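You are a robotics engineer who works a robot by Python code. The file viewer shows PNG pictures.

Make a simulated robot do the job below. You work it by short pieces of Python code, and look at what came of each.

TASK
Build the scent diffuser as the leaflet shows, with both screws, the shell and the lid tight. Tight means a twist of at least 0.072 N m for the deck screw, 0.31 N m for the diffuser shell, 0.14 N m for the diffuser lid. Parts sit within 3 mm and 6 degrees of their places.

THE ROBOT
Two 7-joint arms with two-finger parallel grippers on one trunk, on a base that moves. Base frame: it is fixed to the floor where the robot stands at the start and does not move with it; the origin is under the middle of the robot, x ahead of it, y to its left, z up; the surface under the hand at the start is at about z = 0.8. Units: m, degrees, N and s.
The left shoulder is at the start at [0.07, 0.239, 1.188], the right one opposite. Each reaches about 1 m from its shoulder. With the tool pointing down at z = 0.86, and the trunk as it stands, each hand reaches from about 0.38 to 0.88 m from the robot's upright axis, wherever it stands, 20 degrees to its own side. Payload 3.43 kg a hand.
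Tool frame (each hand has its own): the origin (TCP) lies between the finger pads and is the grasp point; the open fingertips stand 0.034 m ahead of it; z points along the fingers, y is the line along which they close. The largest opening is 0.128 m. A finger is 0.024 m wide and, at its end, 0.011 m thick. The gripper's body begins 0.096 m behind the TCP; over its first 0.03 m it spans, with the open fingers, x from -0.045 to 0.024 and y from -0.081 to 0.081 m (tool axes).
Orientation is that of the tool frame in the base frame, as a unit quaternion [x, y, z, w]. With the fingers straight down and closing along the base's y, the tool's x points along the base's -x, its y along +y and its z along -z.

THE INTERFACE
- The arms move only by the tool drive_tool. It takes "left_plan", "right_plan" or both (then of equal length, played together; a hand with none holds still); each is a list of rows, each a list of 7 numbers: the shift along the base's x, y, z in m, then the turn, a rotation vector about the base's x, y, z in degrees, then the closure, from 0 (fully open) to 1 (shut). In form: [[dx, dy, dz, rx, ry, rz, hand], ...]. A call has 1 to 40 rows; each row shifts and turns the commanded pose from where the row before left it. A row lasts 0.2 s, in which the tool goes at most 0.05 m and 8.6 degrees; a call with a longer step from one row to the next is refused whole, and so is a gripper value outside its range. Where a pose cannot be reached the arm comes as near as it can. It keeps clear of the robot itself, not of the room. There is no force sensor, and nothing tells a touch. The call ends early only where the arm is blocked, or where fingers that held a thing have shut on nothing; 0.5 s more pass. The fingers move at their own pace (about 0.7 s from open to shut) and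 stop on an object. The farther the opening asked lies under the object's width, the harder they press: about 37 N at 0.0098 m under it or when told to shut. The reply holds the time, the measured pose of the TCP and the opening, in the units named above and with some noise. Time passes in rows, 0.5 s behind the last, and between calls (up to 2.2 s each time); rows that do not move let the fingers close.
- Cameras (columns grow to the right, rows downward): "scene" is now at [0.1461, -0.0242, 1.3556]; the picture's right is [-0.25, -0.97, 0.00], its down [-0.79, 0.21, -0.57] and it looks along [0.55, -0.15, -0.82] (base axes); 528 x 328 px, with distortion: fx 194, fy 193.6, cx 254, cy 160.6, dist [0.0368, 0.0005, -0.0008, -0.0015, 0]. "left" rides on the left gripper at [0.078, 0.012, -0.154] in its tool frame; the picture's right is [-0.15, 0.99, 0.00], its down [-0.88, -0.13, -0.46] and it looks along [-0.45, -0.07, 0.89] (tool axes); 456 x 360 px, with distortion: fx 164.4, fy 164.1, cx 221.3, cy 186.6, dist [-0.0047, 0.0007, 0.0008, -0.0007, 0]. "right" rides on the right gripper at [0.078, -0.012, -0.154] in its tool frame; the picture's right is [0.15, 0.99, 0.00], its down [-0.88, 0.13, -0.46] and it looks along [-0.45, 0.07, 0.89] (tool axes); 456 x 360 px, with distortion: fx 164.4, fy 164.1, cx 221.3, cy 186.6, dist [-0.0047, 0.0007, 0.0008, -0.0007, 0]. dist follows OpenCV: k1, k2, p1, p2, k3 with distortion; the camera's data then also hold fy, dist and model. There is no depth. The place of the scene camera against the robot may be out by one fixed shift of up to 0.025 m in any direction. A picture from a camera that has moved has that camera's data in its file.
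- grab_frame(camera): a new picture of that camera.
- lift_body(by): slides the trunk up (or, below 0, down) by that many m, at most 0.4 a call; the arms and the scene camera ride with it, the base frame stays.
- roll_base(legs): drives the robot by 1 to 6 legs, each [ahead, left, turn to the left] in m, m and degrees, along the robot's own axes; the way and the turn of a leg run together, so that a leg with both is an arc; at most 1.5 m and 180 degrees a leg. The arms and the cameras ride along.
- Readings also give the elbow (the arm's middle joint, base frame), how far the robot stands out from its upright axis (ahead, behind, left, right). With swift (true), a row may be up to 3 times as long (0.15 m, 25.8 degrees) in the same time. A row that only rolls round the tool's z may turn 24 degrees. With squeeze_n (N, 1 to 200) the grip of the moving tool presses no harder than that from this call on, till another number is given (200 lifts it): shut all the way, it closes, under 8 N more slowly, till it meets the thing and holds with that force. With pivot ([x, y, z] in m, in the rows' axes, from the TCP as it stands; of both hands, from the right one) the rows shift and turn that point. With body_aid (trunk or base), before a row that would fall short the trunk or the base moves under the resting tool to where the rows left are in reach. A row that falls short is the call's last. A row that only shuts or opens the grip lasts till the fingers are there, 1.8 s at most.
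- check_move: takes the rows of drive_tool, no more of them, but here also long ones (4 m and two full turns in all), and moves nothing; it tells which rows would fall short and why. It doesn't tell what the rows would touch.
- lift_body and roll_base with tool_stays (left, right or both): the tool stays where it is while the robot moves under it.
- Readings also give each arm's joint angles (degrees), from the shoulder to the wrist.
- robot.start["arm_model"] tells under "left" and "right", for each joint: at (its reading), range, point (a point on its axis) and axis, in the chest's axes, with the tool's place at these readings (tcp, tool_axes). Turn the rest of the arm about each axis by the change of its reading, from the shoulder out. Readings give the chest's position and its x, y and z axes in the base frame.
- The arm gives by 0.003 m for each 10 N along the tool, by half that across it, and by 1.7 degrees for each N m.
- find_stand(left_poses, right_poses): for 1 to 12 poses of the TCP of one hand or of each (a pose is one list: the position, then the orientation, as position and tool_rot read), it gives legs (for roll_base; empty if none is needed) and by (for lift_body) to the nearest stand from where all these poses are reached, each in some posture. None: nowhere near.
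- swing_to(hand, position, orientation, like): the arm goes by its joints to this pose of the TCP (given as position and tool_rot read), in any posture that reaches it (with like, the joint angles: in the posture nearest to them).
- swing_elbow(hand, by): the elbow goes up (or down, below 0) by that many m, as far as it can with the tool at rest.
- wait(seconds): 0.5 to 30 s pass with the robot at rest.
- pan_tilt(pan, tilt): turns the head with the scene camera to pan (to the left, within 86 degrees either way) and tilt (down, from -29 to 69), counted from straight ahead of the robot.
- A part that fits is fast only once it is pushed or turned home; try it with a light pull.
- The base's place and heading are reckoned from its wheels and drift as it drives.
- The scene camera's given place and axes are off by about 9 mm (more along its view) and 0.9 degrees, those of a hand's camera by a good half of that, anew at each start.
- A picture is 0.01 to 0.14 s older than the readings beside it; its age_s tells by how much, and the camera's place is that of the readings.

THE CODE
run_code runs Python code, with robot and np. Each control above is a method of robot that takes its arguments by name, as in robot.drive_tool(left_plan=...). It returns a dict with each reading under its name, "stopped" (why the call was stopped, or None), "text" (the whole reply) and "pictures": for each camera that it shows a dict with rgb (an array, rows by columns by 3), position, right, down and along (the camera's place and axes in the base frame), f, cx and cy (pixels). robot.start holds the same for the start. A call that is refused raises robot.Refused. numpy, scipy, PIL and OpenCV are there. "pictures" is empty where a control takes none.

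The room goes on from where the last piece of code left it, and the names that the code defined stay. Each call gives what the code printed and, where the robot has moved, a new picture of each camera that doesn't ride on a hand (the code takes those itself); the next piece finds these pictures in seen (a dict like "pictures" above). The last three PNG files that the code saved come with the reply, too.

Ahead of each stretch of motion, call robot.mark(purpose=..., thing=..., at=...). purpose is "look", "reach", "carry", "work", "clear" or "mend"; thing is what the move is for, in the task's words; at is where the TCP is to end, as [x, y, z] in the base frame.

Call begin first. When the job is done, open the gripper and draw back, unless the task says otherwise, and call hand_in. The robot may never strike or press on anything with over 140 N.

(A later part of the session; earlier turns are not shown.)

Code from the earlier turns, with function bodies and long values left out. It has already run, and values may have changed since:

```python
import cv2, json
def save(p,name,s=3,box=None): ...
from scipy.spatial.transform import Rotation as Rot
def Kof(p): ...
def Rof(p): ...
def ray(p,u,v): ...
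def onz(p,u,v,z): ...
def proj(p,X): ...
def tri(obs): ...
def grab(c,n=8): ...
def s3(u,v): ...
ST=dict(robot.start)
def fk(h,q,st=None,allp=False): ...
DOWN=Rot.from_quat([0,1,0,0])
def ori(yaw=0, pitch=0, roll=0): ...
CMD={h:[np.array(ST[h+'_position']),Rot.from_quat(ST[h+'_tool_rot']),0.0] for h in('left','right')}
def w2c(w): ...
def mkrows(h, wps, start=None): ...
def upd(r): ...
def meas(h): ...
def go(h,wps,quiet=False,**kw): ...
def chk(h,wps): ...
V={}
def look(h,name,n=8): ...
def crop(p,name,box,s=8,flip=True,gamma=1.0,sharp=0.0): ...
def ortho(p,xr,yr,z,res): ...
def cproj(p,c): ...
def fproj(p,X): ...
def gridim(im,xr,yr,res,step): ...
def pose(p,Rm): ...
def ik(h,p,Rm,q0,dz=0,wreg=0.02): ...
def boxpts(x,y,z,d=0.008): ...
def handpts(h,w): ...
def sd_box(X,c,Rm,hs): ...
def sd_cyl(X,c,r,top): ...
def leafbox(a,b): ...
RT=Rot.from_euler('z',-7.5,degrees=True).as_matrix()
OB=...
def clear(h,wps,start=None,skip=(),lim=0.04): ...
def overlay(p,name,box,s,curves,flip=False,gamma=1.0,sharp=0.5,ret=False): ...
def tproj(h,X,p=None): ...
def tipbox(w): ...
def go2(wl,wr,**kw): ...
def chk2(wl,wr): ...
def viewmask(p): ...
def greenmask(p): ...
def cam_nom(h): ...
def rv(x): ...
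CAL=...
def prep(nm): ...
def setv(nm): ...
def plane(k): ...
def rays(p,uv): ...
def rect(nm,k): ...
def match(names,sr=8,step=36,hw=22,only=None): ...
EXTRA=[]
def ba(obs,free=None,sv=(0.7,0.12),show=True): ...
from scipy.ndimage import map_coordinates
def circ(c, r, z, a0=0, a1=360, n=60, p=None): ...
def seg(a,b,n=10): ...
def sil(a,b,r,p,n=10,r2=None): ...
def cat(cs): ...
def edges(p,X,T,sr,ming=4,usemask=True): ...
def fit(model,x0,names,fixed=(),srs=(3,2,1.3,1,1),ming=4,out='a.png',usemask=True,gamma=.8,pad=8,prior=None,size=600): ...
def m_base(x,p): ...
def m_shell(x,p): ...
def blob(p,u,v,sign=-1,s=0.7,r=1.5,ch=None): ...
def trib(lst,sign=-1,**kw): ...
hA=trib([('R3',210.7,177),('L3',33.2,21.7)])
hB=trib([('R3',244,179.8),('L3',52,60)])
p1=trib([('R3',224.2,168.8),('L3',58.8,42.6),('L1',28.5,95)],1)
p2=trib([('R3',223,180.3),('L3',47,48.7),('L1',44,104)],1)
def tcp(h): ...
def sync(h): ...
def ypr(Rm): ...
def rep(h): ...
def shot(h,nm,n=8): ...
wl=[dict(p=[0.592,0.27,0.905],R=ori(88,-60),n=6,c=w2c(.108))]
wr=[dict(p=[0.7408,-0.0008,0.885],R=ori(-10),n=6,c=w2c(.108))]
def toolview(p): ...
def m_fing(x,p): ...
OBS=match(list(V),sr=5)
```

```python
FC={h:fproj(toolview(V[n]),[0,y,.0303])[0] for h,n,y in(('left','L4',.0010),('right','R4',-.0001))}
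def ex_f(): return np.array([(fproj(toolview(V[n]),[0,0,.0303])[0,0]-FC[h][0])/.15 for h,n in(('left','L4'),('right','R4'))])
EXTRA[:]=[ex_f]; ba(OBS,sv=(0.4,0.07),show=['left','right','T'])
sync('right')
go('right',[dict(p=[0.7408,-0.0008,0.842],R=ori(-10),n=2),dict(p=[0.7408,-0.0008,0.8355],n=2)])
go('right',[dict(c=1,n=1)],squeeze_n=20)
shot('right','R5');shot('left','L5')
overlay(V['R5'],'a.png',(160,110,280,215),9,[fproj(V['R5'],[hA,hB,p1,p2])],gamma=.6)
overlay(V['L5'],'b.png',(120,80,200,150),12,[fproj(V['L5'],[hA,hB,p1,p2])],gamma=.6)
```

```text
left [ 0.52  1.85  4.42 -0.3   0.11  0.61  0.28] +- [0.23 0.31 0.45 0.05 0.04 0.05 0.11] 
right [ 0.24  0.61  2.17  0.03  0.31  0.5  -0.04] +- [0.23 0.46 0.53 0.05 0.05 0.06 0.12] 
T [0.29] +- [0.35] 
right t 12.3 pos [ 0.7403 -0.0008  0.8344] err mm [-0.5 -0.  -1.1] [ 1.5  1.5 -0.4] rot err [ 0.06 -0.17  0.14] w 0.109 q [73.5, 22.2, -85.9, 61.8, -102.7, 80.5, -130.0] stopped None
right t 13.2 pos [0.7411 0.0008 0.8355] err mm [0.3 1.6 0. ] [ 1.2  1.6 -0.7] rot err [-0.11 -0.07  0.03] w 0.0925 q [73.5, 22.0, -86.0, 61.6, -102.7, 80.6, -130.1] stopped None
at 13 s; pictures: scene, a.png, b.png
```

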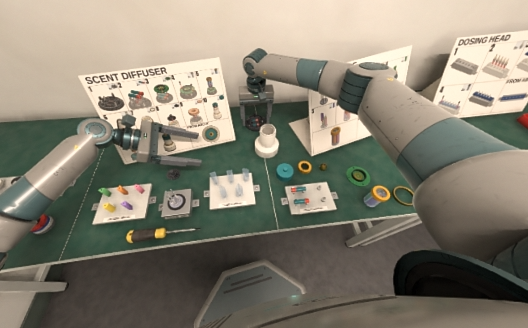

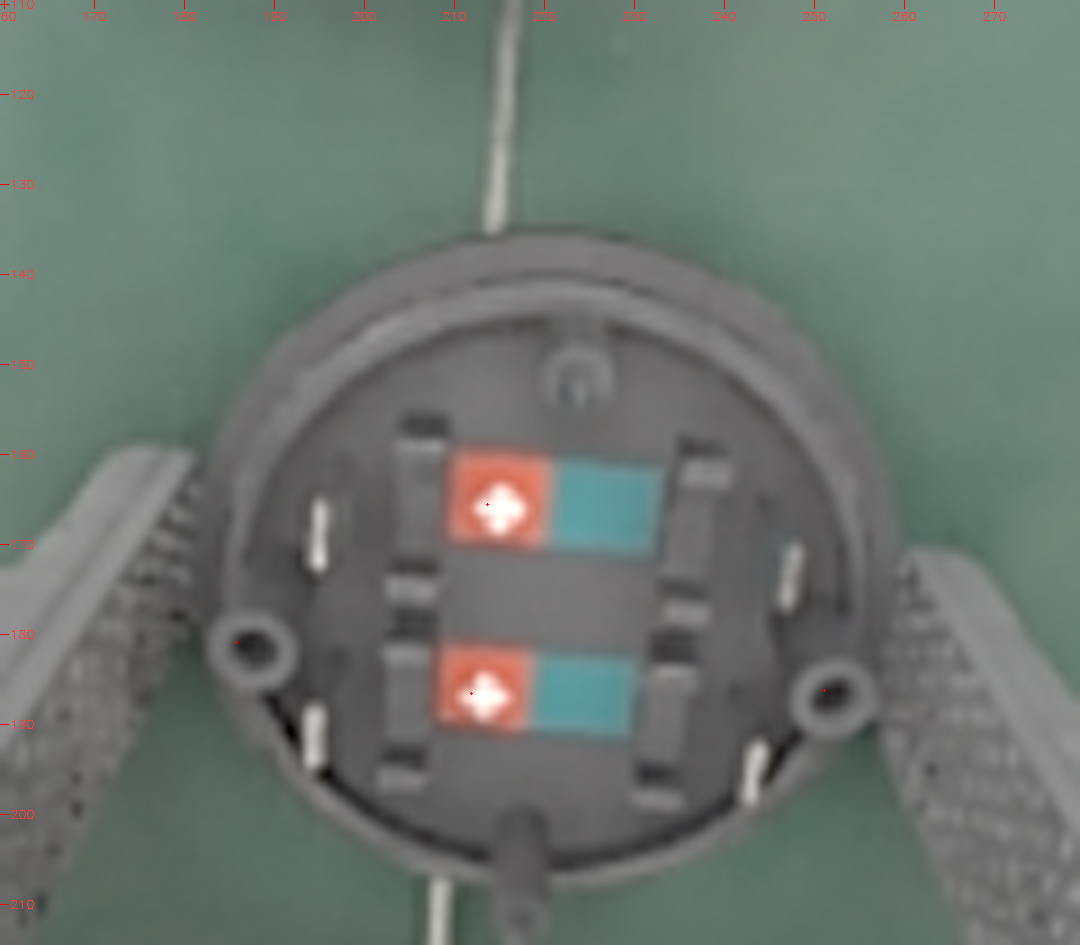

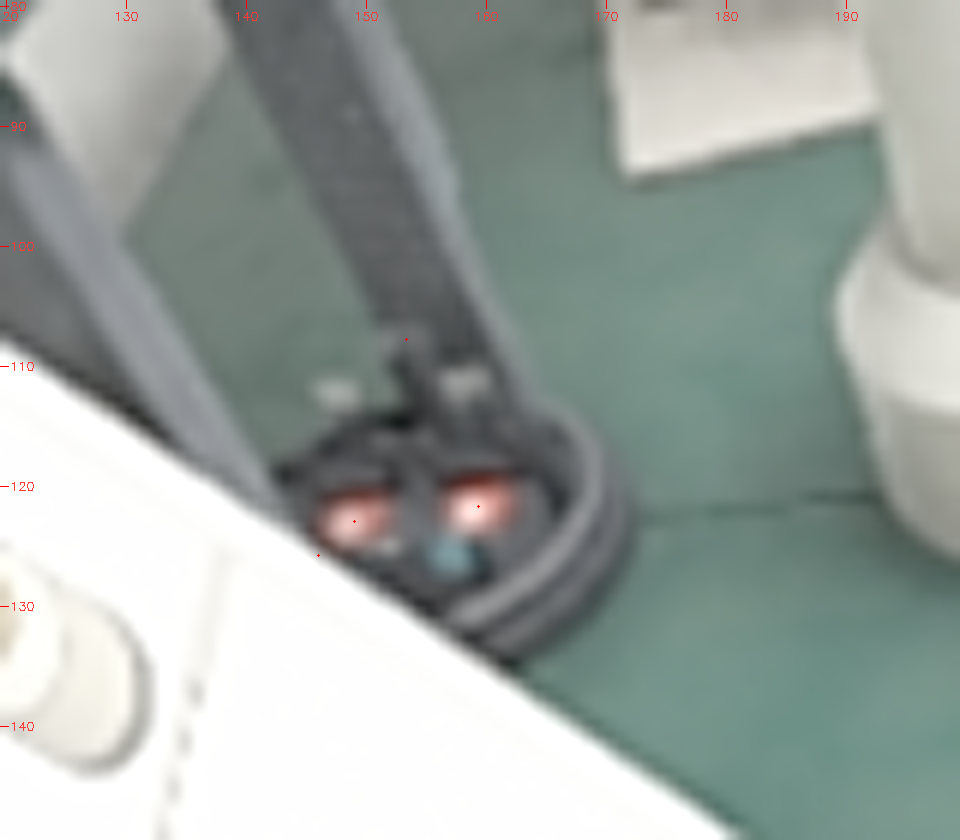

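```python
W=np.array([0.590,0.115])
wr=[dict(p=[0.735,0.0,0.93],n=3),dict(p=[0.70,0.025,0.975],R=ori(-26),n=2),dict(p=[0.605,0.112,0.965],R=ori(-70),n=6),dict(p=[*W,0.90],R=ori(-95),n=3),dict(p=[*W,0.845],n=2),dict(p=[*W,0.8352],n=2)]
clear('right',wr);chk('right',wr)
robot.mark(purpose='carry',thing='diffuser base',at=[*W,0.8352])
go('right',wr)
shot('right','R6');shot('left','L6')
for nm in('R6','L6'): save(V[nm],nm+'.png',3,(0,0,456,260))
```

```text
right 18 rows; near: {'table': (0.001, 'finger', 17), 'leafL': (0.027, 'body', 0)}
18 every row is in reach
right t 17.3 pos [0.5903 0.1148 0.8359] err mm [ 0.3 -0.2  0.7] [ 1.   0.  -0.2] rot err [-0.14  0.08  0.02] w 0.0922 q [67.9, 22.6, -85.1, 94.0, -110.7, 87.6, -14.1] stopped None
at 17 s; pictures: scene, R6.png, L6.png
```

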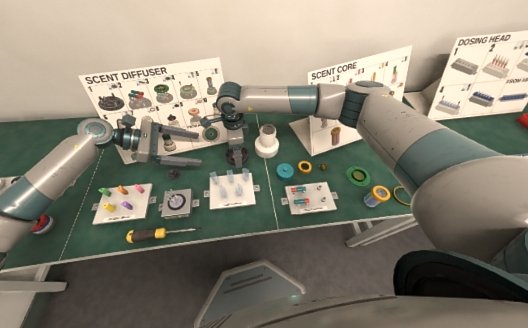

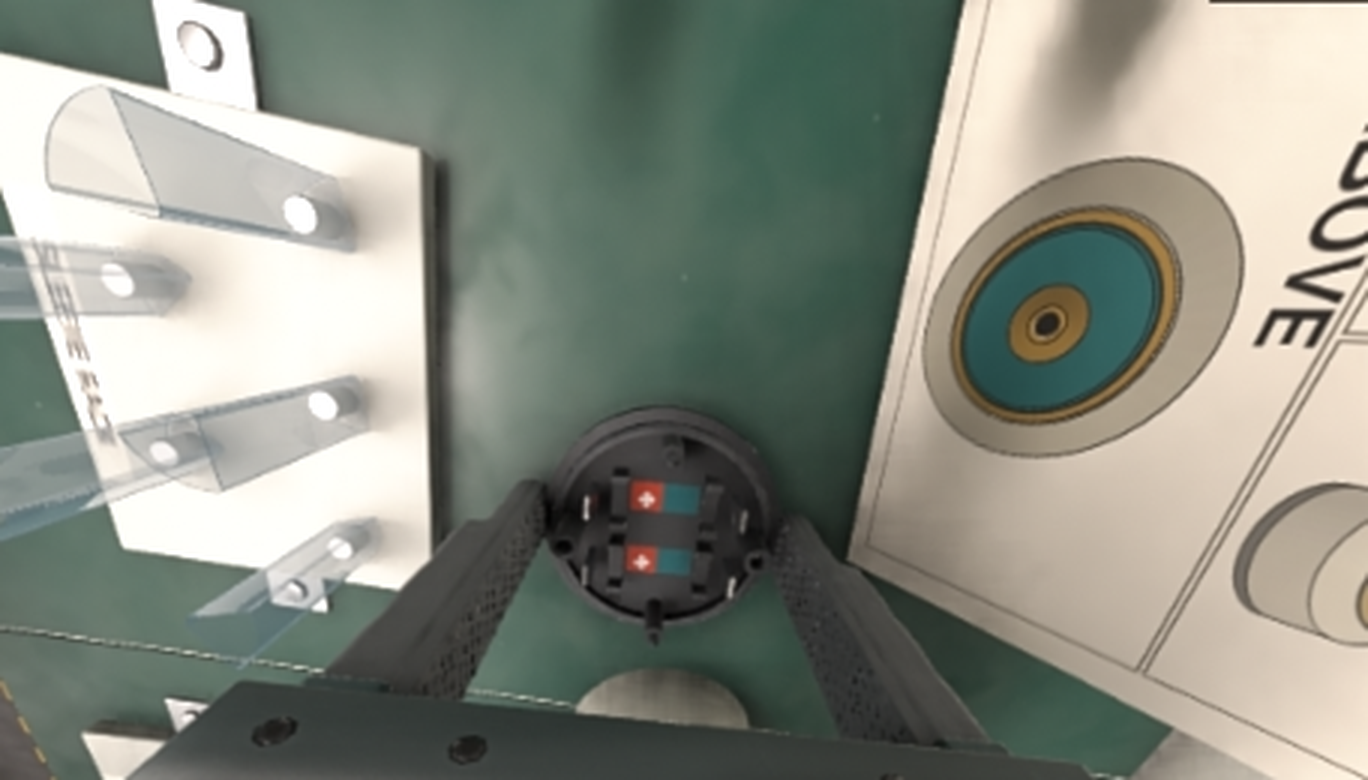

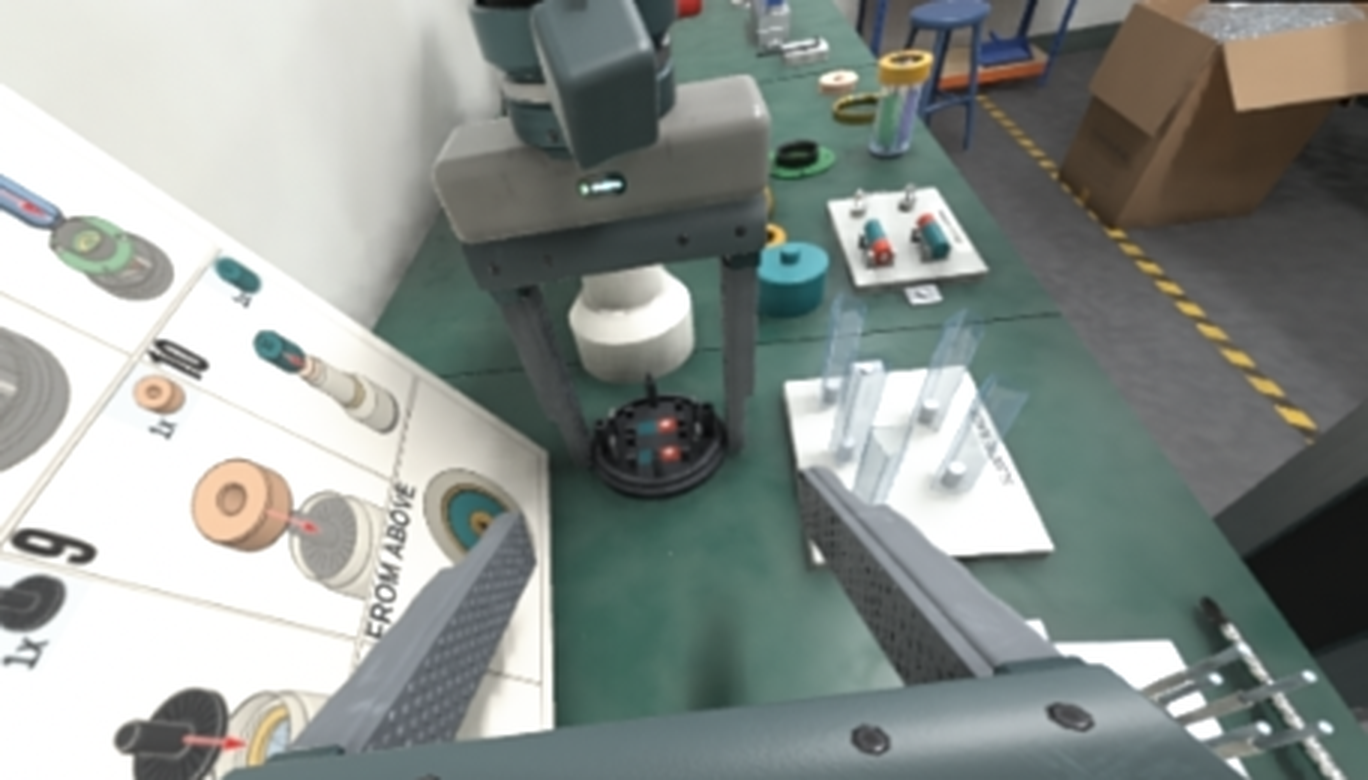

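```python
def ring3(c,e,r,a0=0,a1=360,n=16,p=None):
    e=np.array(e,float);e/=np.linalg.norm(e);d=p['position']-c;d=d-e*(d@e);d/=np.linalg.norm(d);s=np.cross(e,d);a=np.radians(np.linspace(a0,a1,n,endpoint=(a1-a0)<360))[:,None]
    return c+r*(np.cos(a)*d+np.sin(a)*s),-np.sin(a)*d+np.cos(a)*s
def m_cell(x,p):
    c=np.array([x['x'],x['y'],x['z']]);a=np.radians(x['a']);b=np.radians(x.get('at',0));e=np.array([np.cos(a)*np.cos(b),np.sin(a)*np.cos(b),np.sin(b)])
    return sil(c-e*(x['L']/2-.002),c+e*(x['L']/2-.002),x['r'],p,16)+[ring3(c+e*x['b'],e,x['r'],-65,65,8,p)]+[ring3(c+k*e*x['L']/2,e,x['r'],-65,65,8,p) for k in(1,-1)]
CA=fit(m_cell,dict(x=.338,y=-.055,z=.825,a=-97.5,L=.048,r=.007,b=.01),['R0','R2','L0','L4','S0','S2'])
CB=fit(m_cell,dict(x=.383,y=-.061,z=.825,a=82.5,L=.048,r=.007,b=.01),['R0','R2','L0','L4','S0','S2'],out='b.png')
```

```text
fit x=0.3403(0.1), y=-0.0482(0.2), z=0.8319(0.2), a=-97.4639(0.4), L=0.0471(0.4), r=0.0068(0.1), b=0.0193(0.4) med res 0.18 n 210
fit x=0.3872(0.1), y=-0.0554(0.1), z=0.8208(0.2), a=82.2772(0.3), L=0.0478(0.3), r=0.0070(0.1), b=0.0098(0.2) med res 0.19 n 306
at 17 s; pictures: a.png, b.png
```

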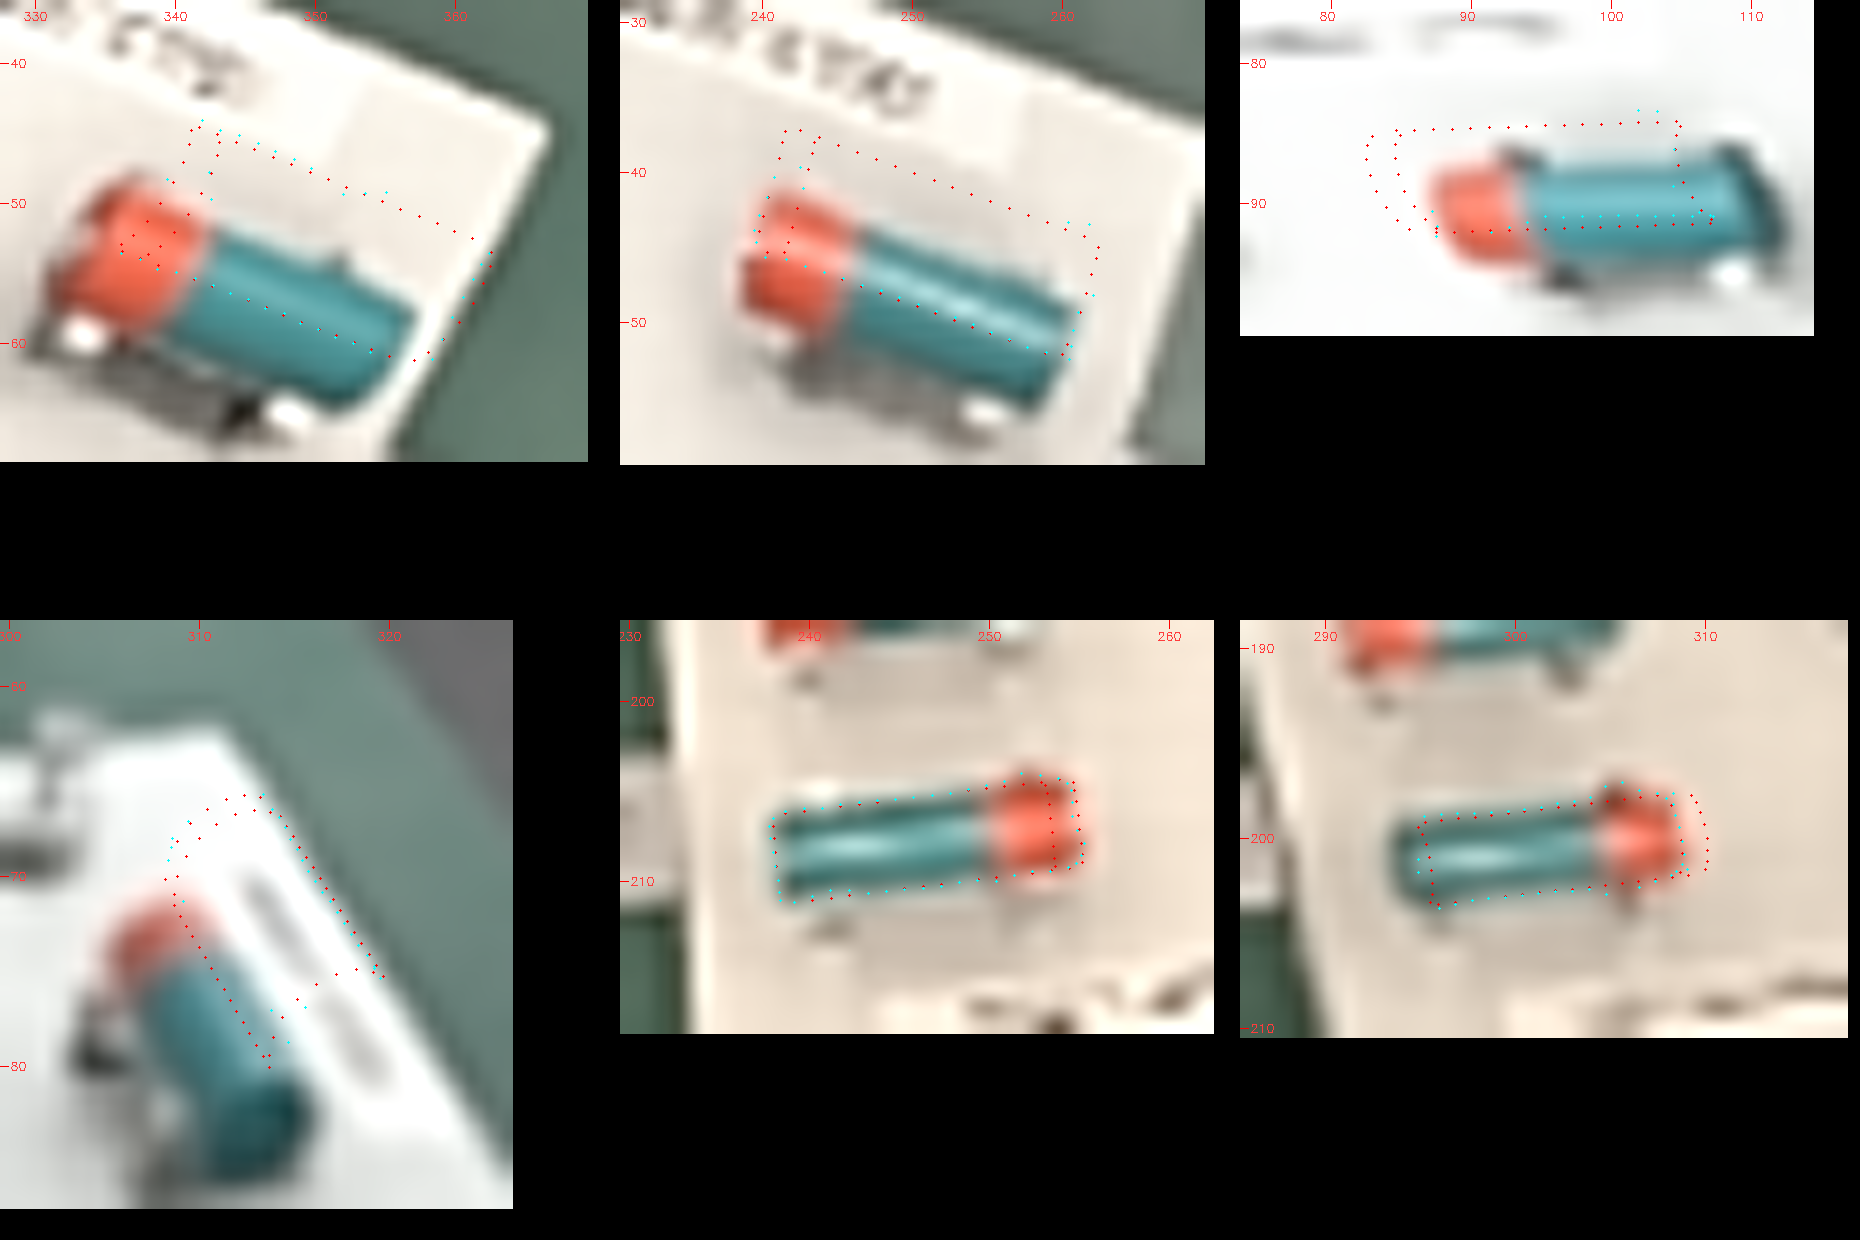

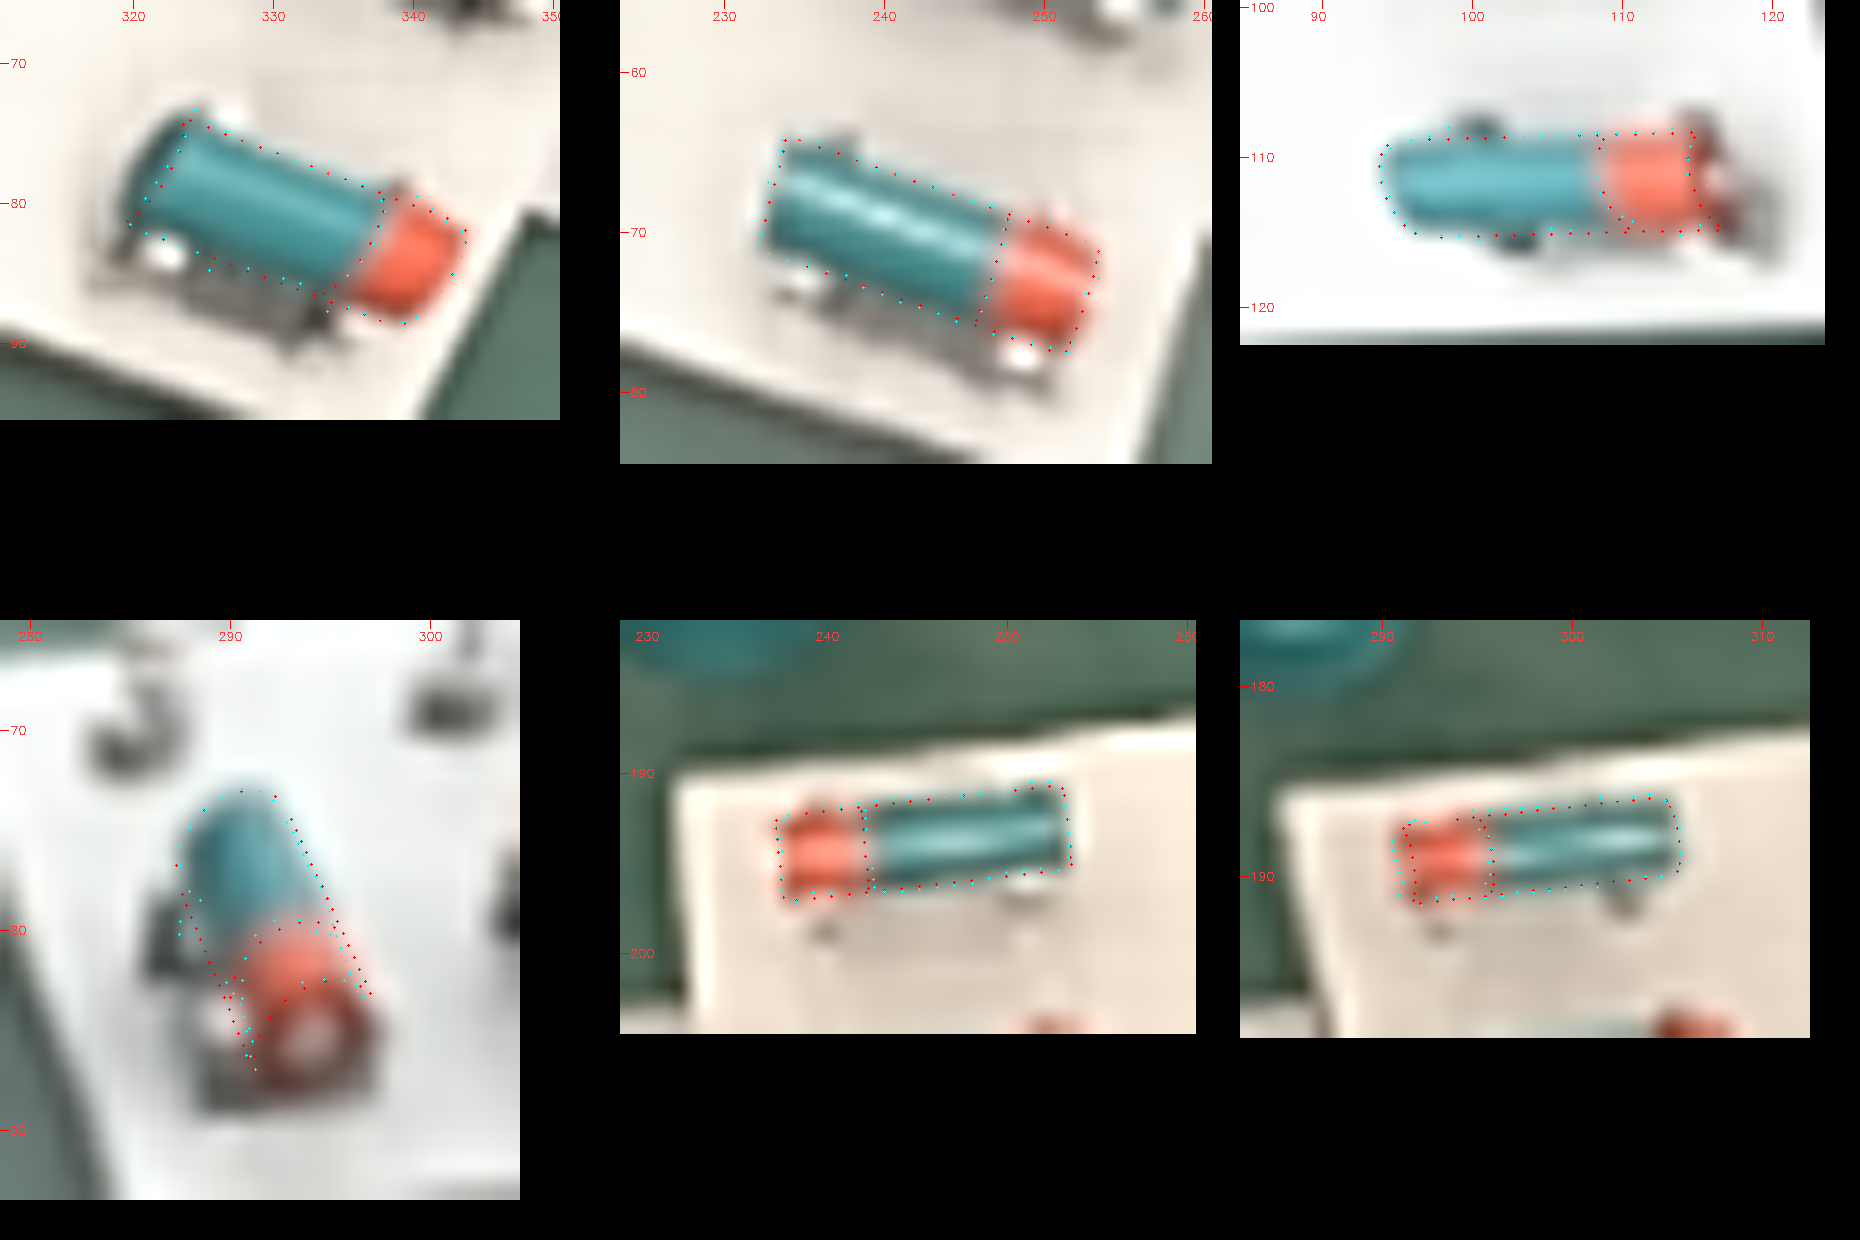

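```python
CA=fit(m_cell,dict(x=.3435,y=-.050,z=.821,a=-97.5,L=.048,r=.007,b=.01),['R0','R2','L0','L4','S0','S2'],out=None)
u88=np.array([np.cos(np.radians(88)),np.sin(np.radians(88))])
HOLD=np.r_[W+0.022*u88,0.8287]
robot.mark(purpose='clear',thing='diffuser base',at=[*W,0.93])
go('right',[dict(c=w2c(.103),n=1),dict(p=[*W,0.93],n=3)])
sync('left')
wr=[dict(p=[0.55,0.085,0.975],n=2),dict(p=[0.41,-0.035,0.95],R=ori(-97.6),c=w2c(.03),n=5),dict(p=[0.3872,-0.0554,0.885],n=3)]
wl=[dict(n=3),dict(p=HOLD+[0.001,0.03,0.035],R=ori(88,-60),n=4,c=w2c(.104)),dict(p=HOLD+[0,0,0.010],n=3)]
clear('left',wl);clear('right',wr);chk2(wl,wr)
```

```text
fit x=0.3446(0.1), y=-0.0483(0.1), z=0.8206(0.2), a=-97.4197(0.3), L=0.0481(0.3), r=0.0069(0.1), b=0.0099(0.2) med res 0.1 n 308
right t 18.9 pos [0.5909 0.1142 0.9283] err mm [ 0.9 -0.8 -1.7] [ 0.8  0.1 -1. ] rot err [-0.09  0.08  0.01] w 0.1031 q [74.7, 23.6, -81.1, 98.9, -103.6, 94.6, -11.4] stopped None
left 10 rows; near: {'leafL': (0.008, 'body', 9), 'sleeves': (0.014, 'body', 9), 'sltray': (0.018, 'finger', 9), 'table': (0.011, 'finger', 9)}
right 10 rows; near: {'sleeves': (0.04, 'finger', 0), 'neck': (0.033, 'finger', 2), 'lid': (0.02, 'finger', 9), 'tray': (0.016, 'finger', 9)}
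10 every row is in reach
at 19 s; pictures: scene
```

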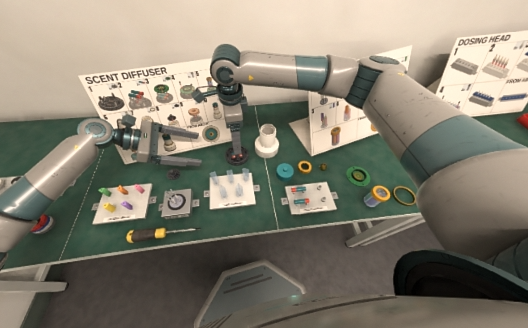

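```python
shot('right','R7');shot('left','L7')
robot.mark(purpose='reach',thing='first cell (left hand: diffuser base)',at=[0.3872,-0.0554,0.851])
go2(wl,wr)
shot('right','R8');shot('left','L8')
for nm in('R8','L8'): save(V[nm],nm+'.png',3,(0,0,456,300))
```

```text
left t 21.5 pos [0.5897 0.1346 0.8397] err mm [-1.1 -2.3  1. ] [-1.4 -4.4 -0.7] rot err [-0.07 -0.03  0.01] w 0.1049 q [41.7, 24.4, -57.1, 86.9, -85.1, 53.8, -59.5] stopped None
right t 21.5 pos [ 0.3881 -0.0562  0.8858] err mm [ 0.9 -0.8  0.8] [ 0.8 -0.4  0.3] rot err [-0.34 -0.03 -0.1 ] w 0.0474 q [63.4, 54.1, -83.7, 139.3, -112.0, 91.9, 1.5] stopped None
at 22 s; pictures: scene, R8.png, L8.png
```

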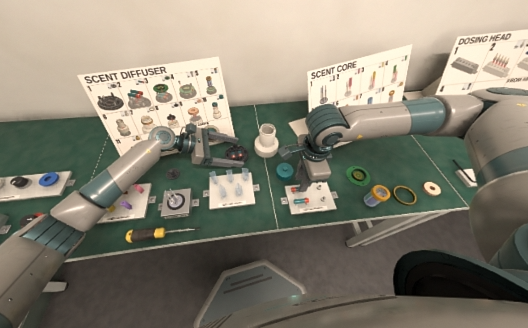

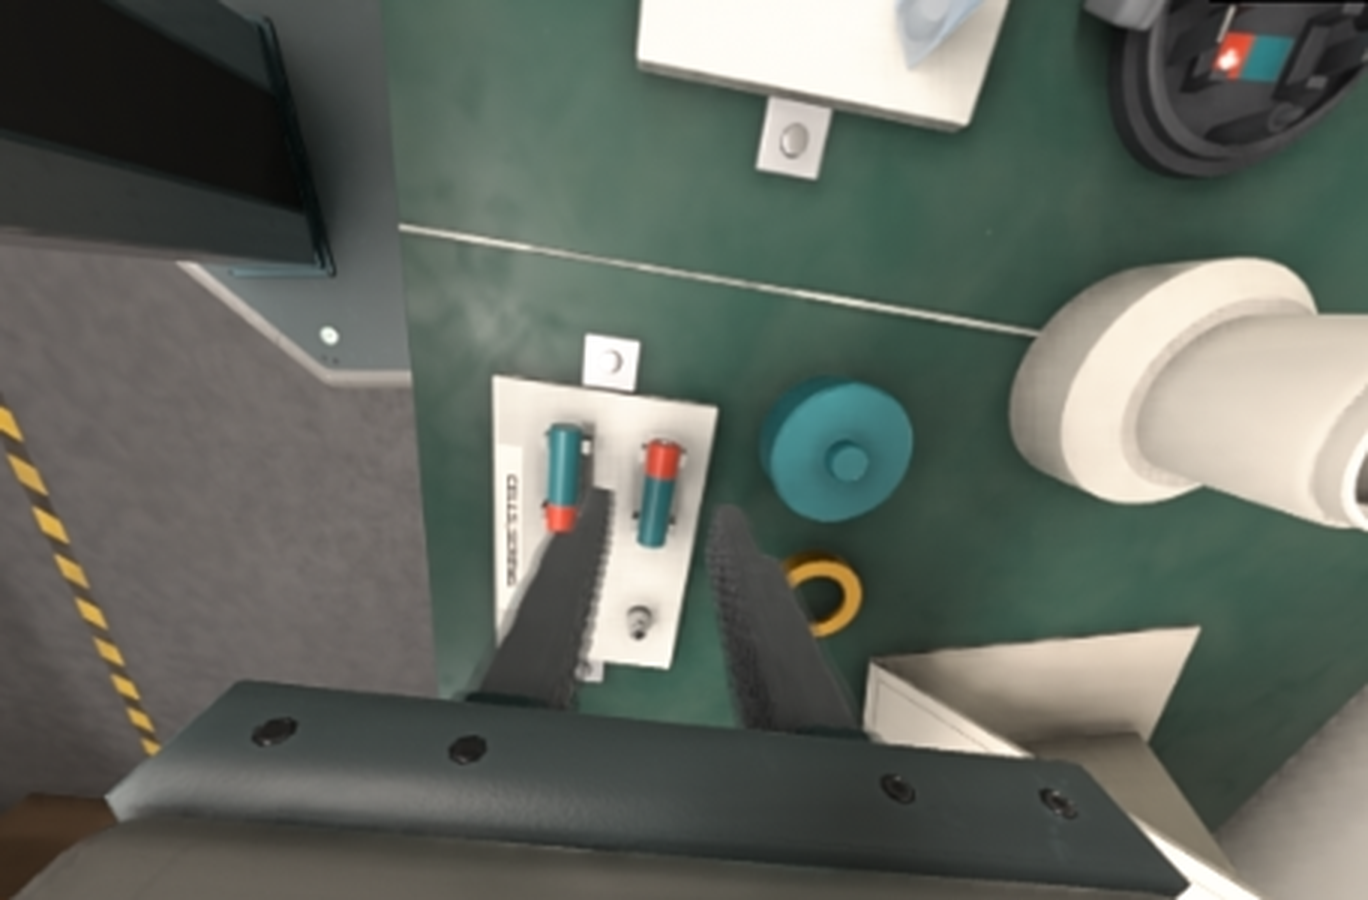

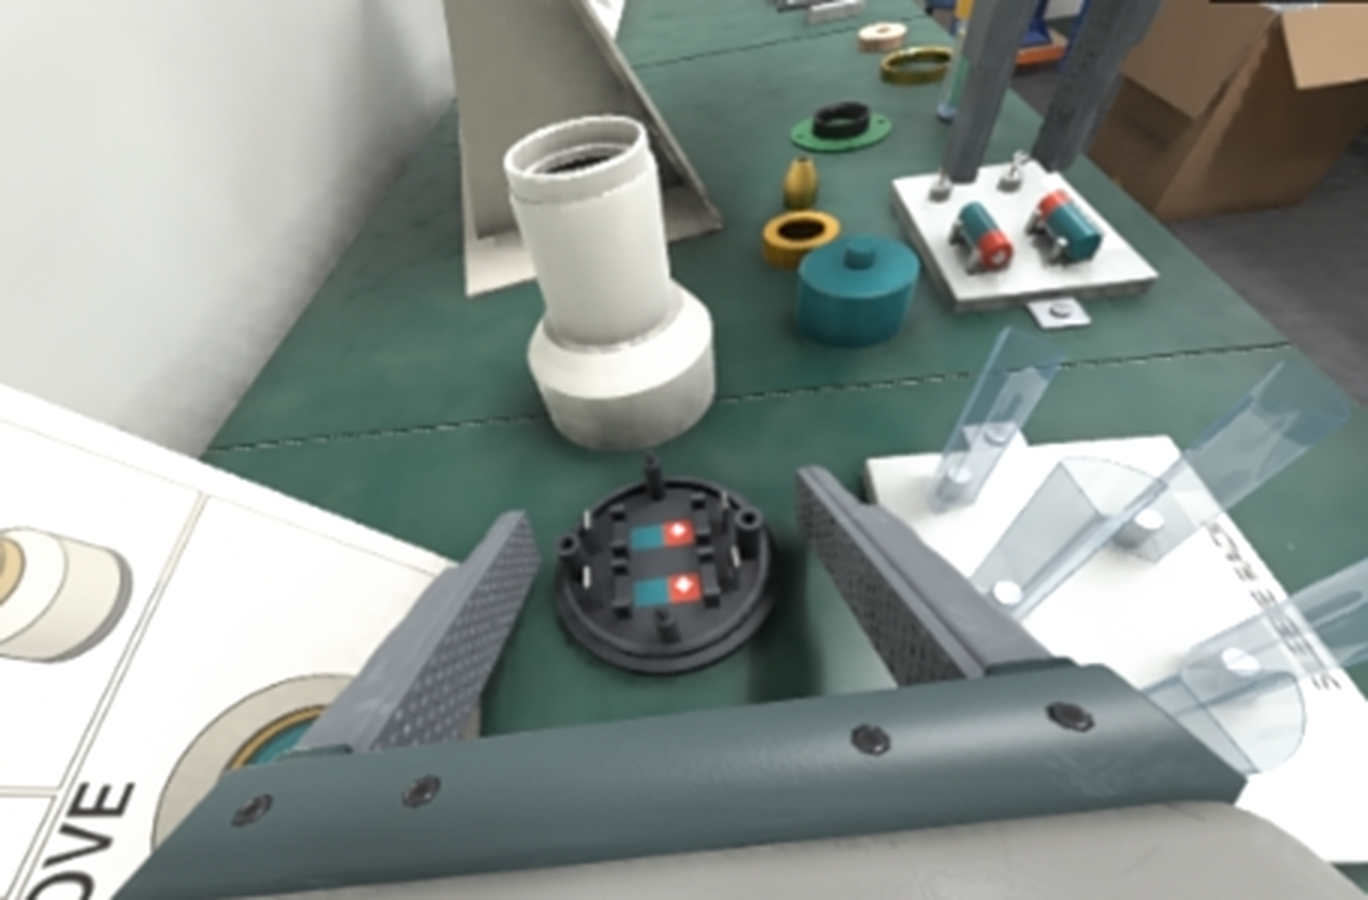

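```python
def refine(names,sr=4,show=None):
    # add views to the adjustment against a fixed set of key views
    global OBS
    OBS=match(list(dict.fromkeys(KEY+names)),sr=sr);ba(OBS,sv=(0.45,0.07),show=show or ['left','right','T']+names)
KEY=['L0','R0','S0','L1','L2','R2','S2','L3','R3','L4','R4']
refine(['R6','L6','R7','L7','R8','L8']);KEY+=['R7','R8','L8']
def bw(B,X): return np.atleast_2d(X)@rv([0,0,B[2]]).T+[B[0],B[1],.8003]
BF=np.array([[-.035,0,.030],[.035,0,.030],[-.0071,.0137,.0083],[-.0071,-.0137,.0083]]);BS=[-1,-1,1,1]
B=np.array([*W,-2.2])
Xs=[trib([(n,*fproj(V[n],bw(B,f))[0]) for n in('R7','L8','R6')],s,r=2.5,s=0.9) if 0 else trib([(n,*fproj(V[n],bw(B,f))[0]) for n in('R7','L8')],sg,r=2.5) for f,sg in zip(BF,BS)]
print((Xs[0]+Xs[1])/2,np.degrees(np.arctan2(*(Xs[1]-Xs[0])[1::-1])),np.linalg.norm(Xs[0]-Xs[1]),np.linalg.norm(Xs[2]-Xs[3]))
overlay(V['L8'],'a.png',(178,145,265,230),12,[fproj(V['L8'],bw(B,BF))],gamma=.55)
overlay(V['R6'],'b.png',(178,130,265,218),12,[fproj(V['R6'],bw(B,BF))],gamma=.55)
CB=fit(m_cell,CB,['R8','R2','L0','L8','S0','R0'],out='c.png',usemask=False)
```

```text
left [ 0.66  1.61  4.4  -0.3   0.12  0.64  0.27] +- [0.2  0.26 0.39 0.04 0.04 0.04 0.09] 
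right [ 0.4  -0.14  1.67  0.03  0.31  0.52  0.01] +- [0.2  0.33 0.42 0.05 0.04 0.05 0.11] 
T [0.21] +- [0.3] 
L6 [-0.55  0.15  0.03  0.01  0.02 -0.01] +- [0.22 0.23 0.23 0.04 0.04 0.04] (26, 0.05)
L7 [-0.68  0.16  0.02 -0.01  0.01 -0.01] +- [0.22 0.23 0.23 0.04 0.04 0.04] (29, 0.09)
L8 [-0.2  -0.88 -0.18  0.   -0.03 -0.07] +- [0.29 0.31 0.29 0.05 0.06 0.05] (22, 0.16)
R6 [ 0.34  0.42 -0.45 -0.01  0.   -0.02] +- [0.29 0.27 0.34 0.07 0.07 0.07] (7, 0.32)
R7 [ 0.48  0.08  0.09  0.03 -0.01  0.03] +- [0.26 0.25 0.26 0.06 0.05 0.04] (24, 0.13)
R8 [ 0.38  0.43  0.48  0.03 -0.06 -0.02] +- [0.33 0.32 0.37 0.06 0.05 0.05] (16, 0.14)
[0.5561 0.1167 0.8278] [0.18 0.18]
[0.6257 0.1142 0.8289] [0.3 0.3]
[0.5848 0.1284 0.8079] [0.25 0.25]
[0.5835 0.1009 0.8076] [0.36 0.36]
[0.5909 0.1154 0.8284] -2.037571496373161 0.06968699076672669 0.02747012002172589
fit x=0.3865(0.1), y=-0.0554(0.1), z=0.8208(0.2), a=82.0953(0.3), L=0.0477(0.2), r=0.0070(0.1), b=0.0100(0.2) med res 0.12 n 295
at 22 s; pictures: a.png, b.png, c.png
```

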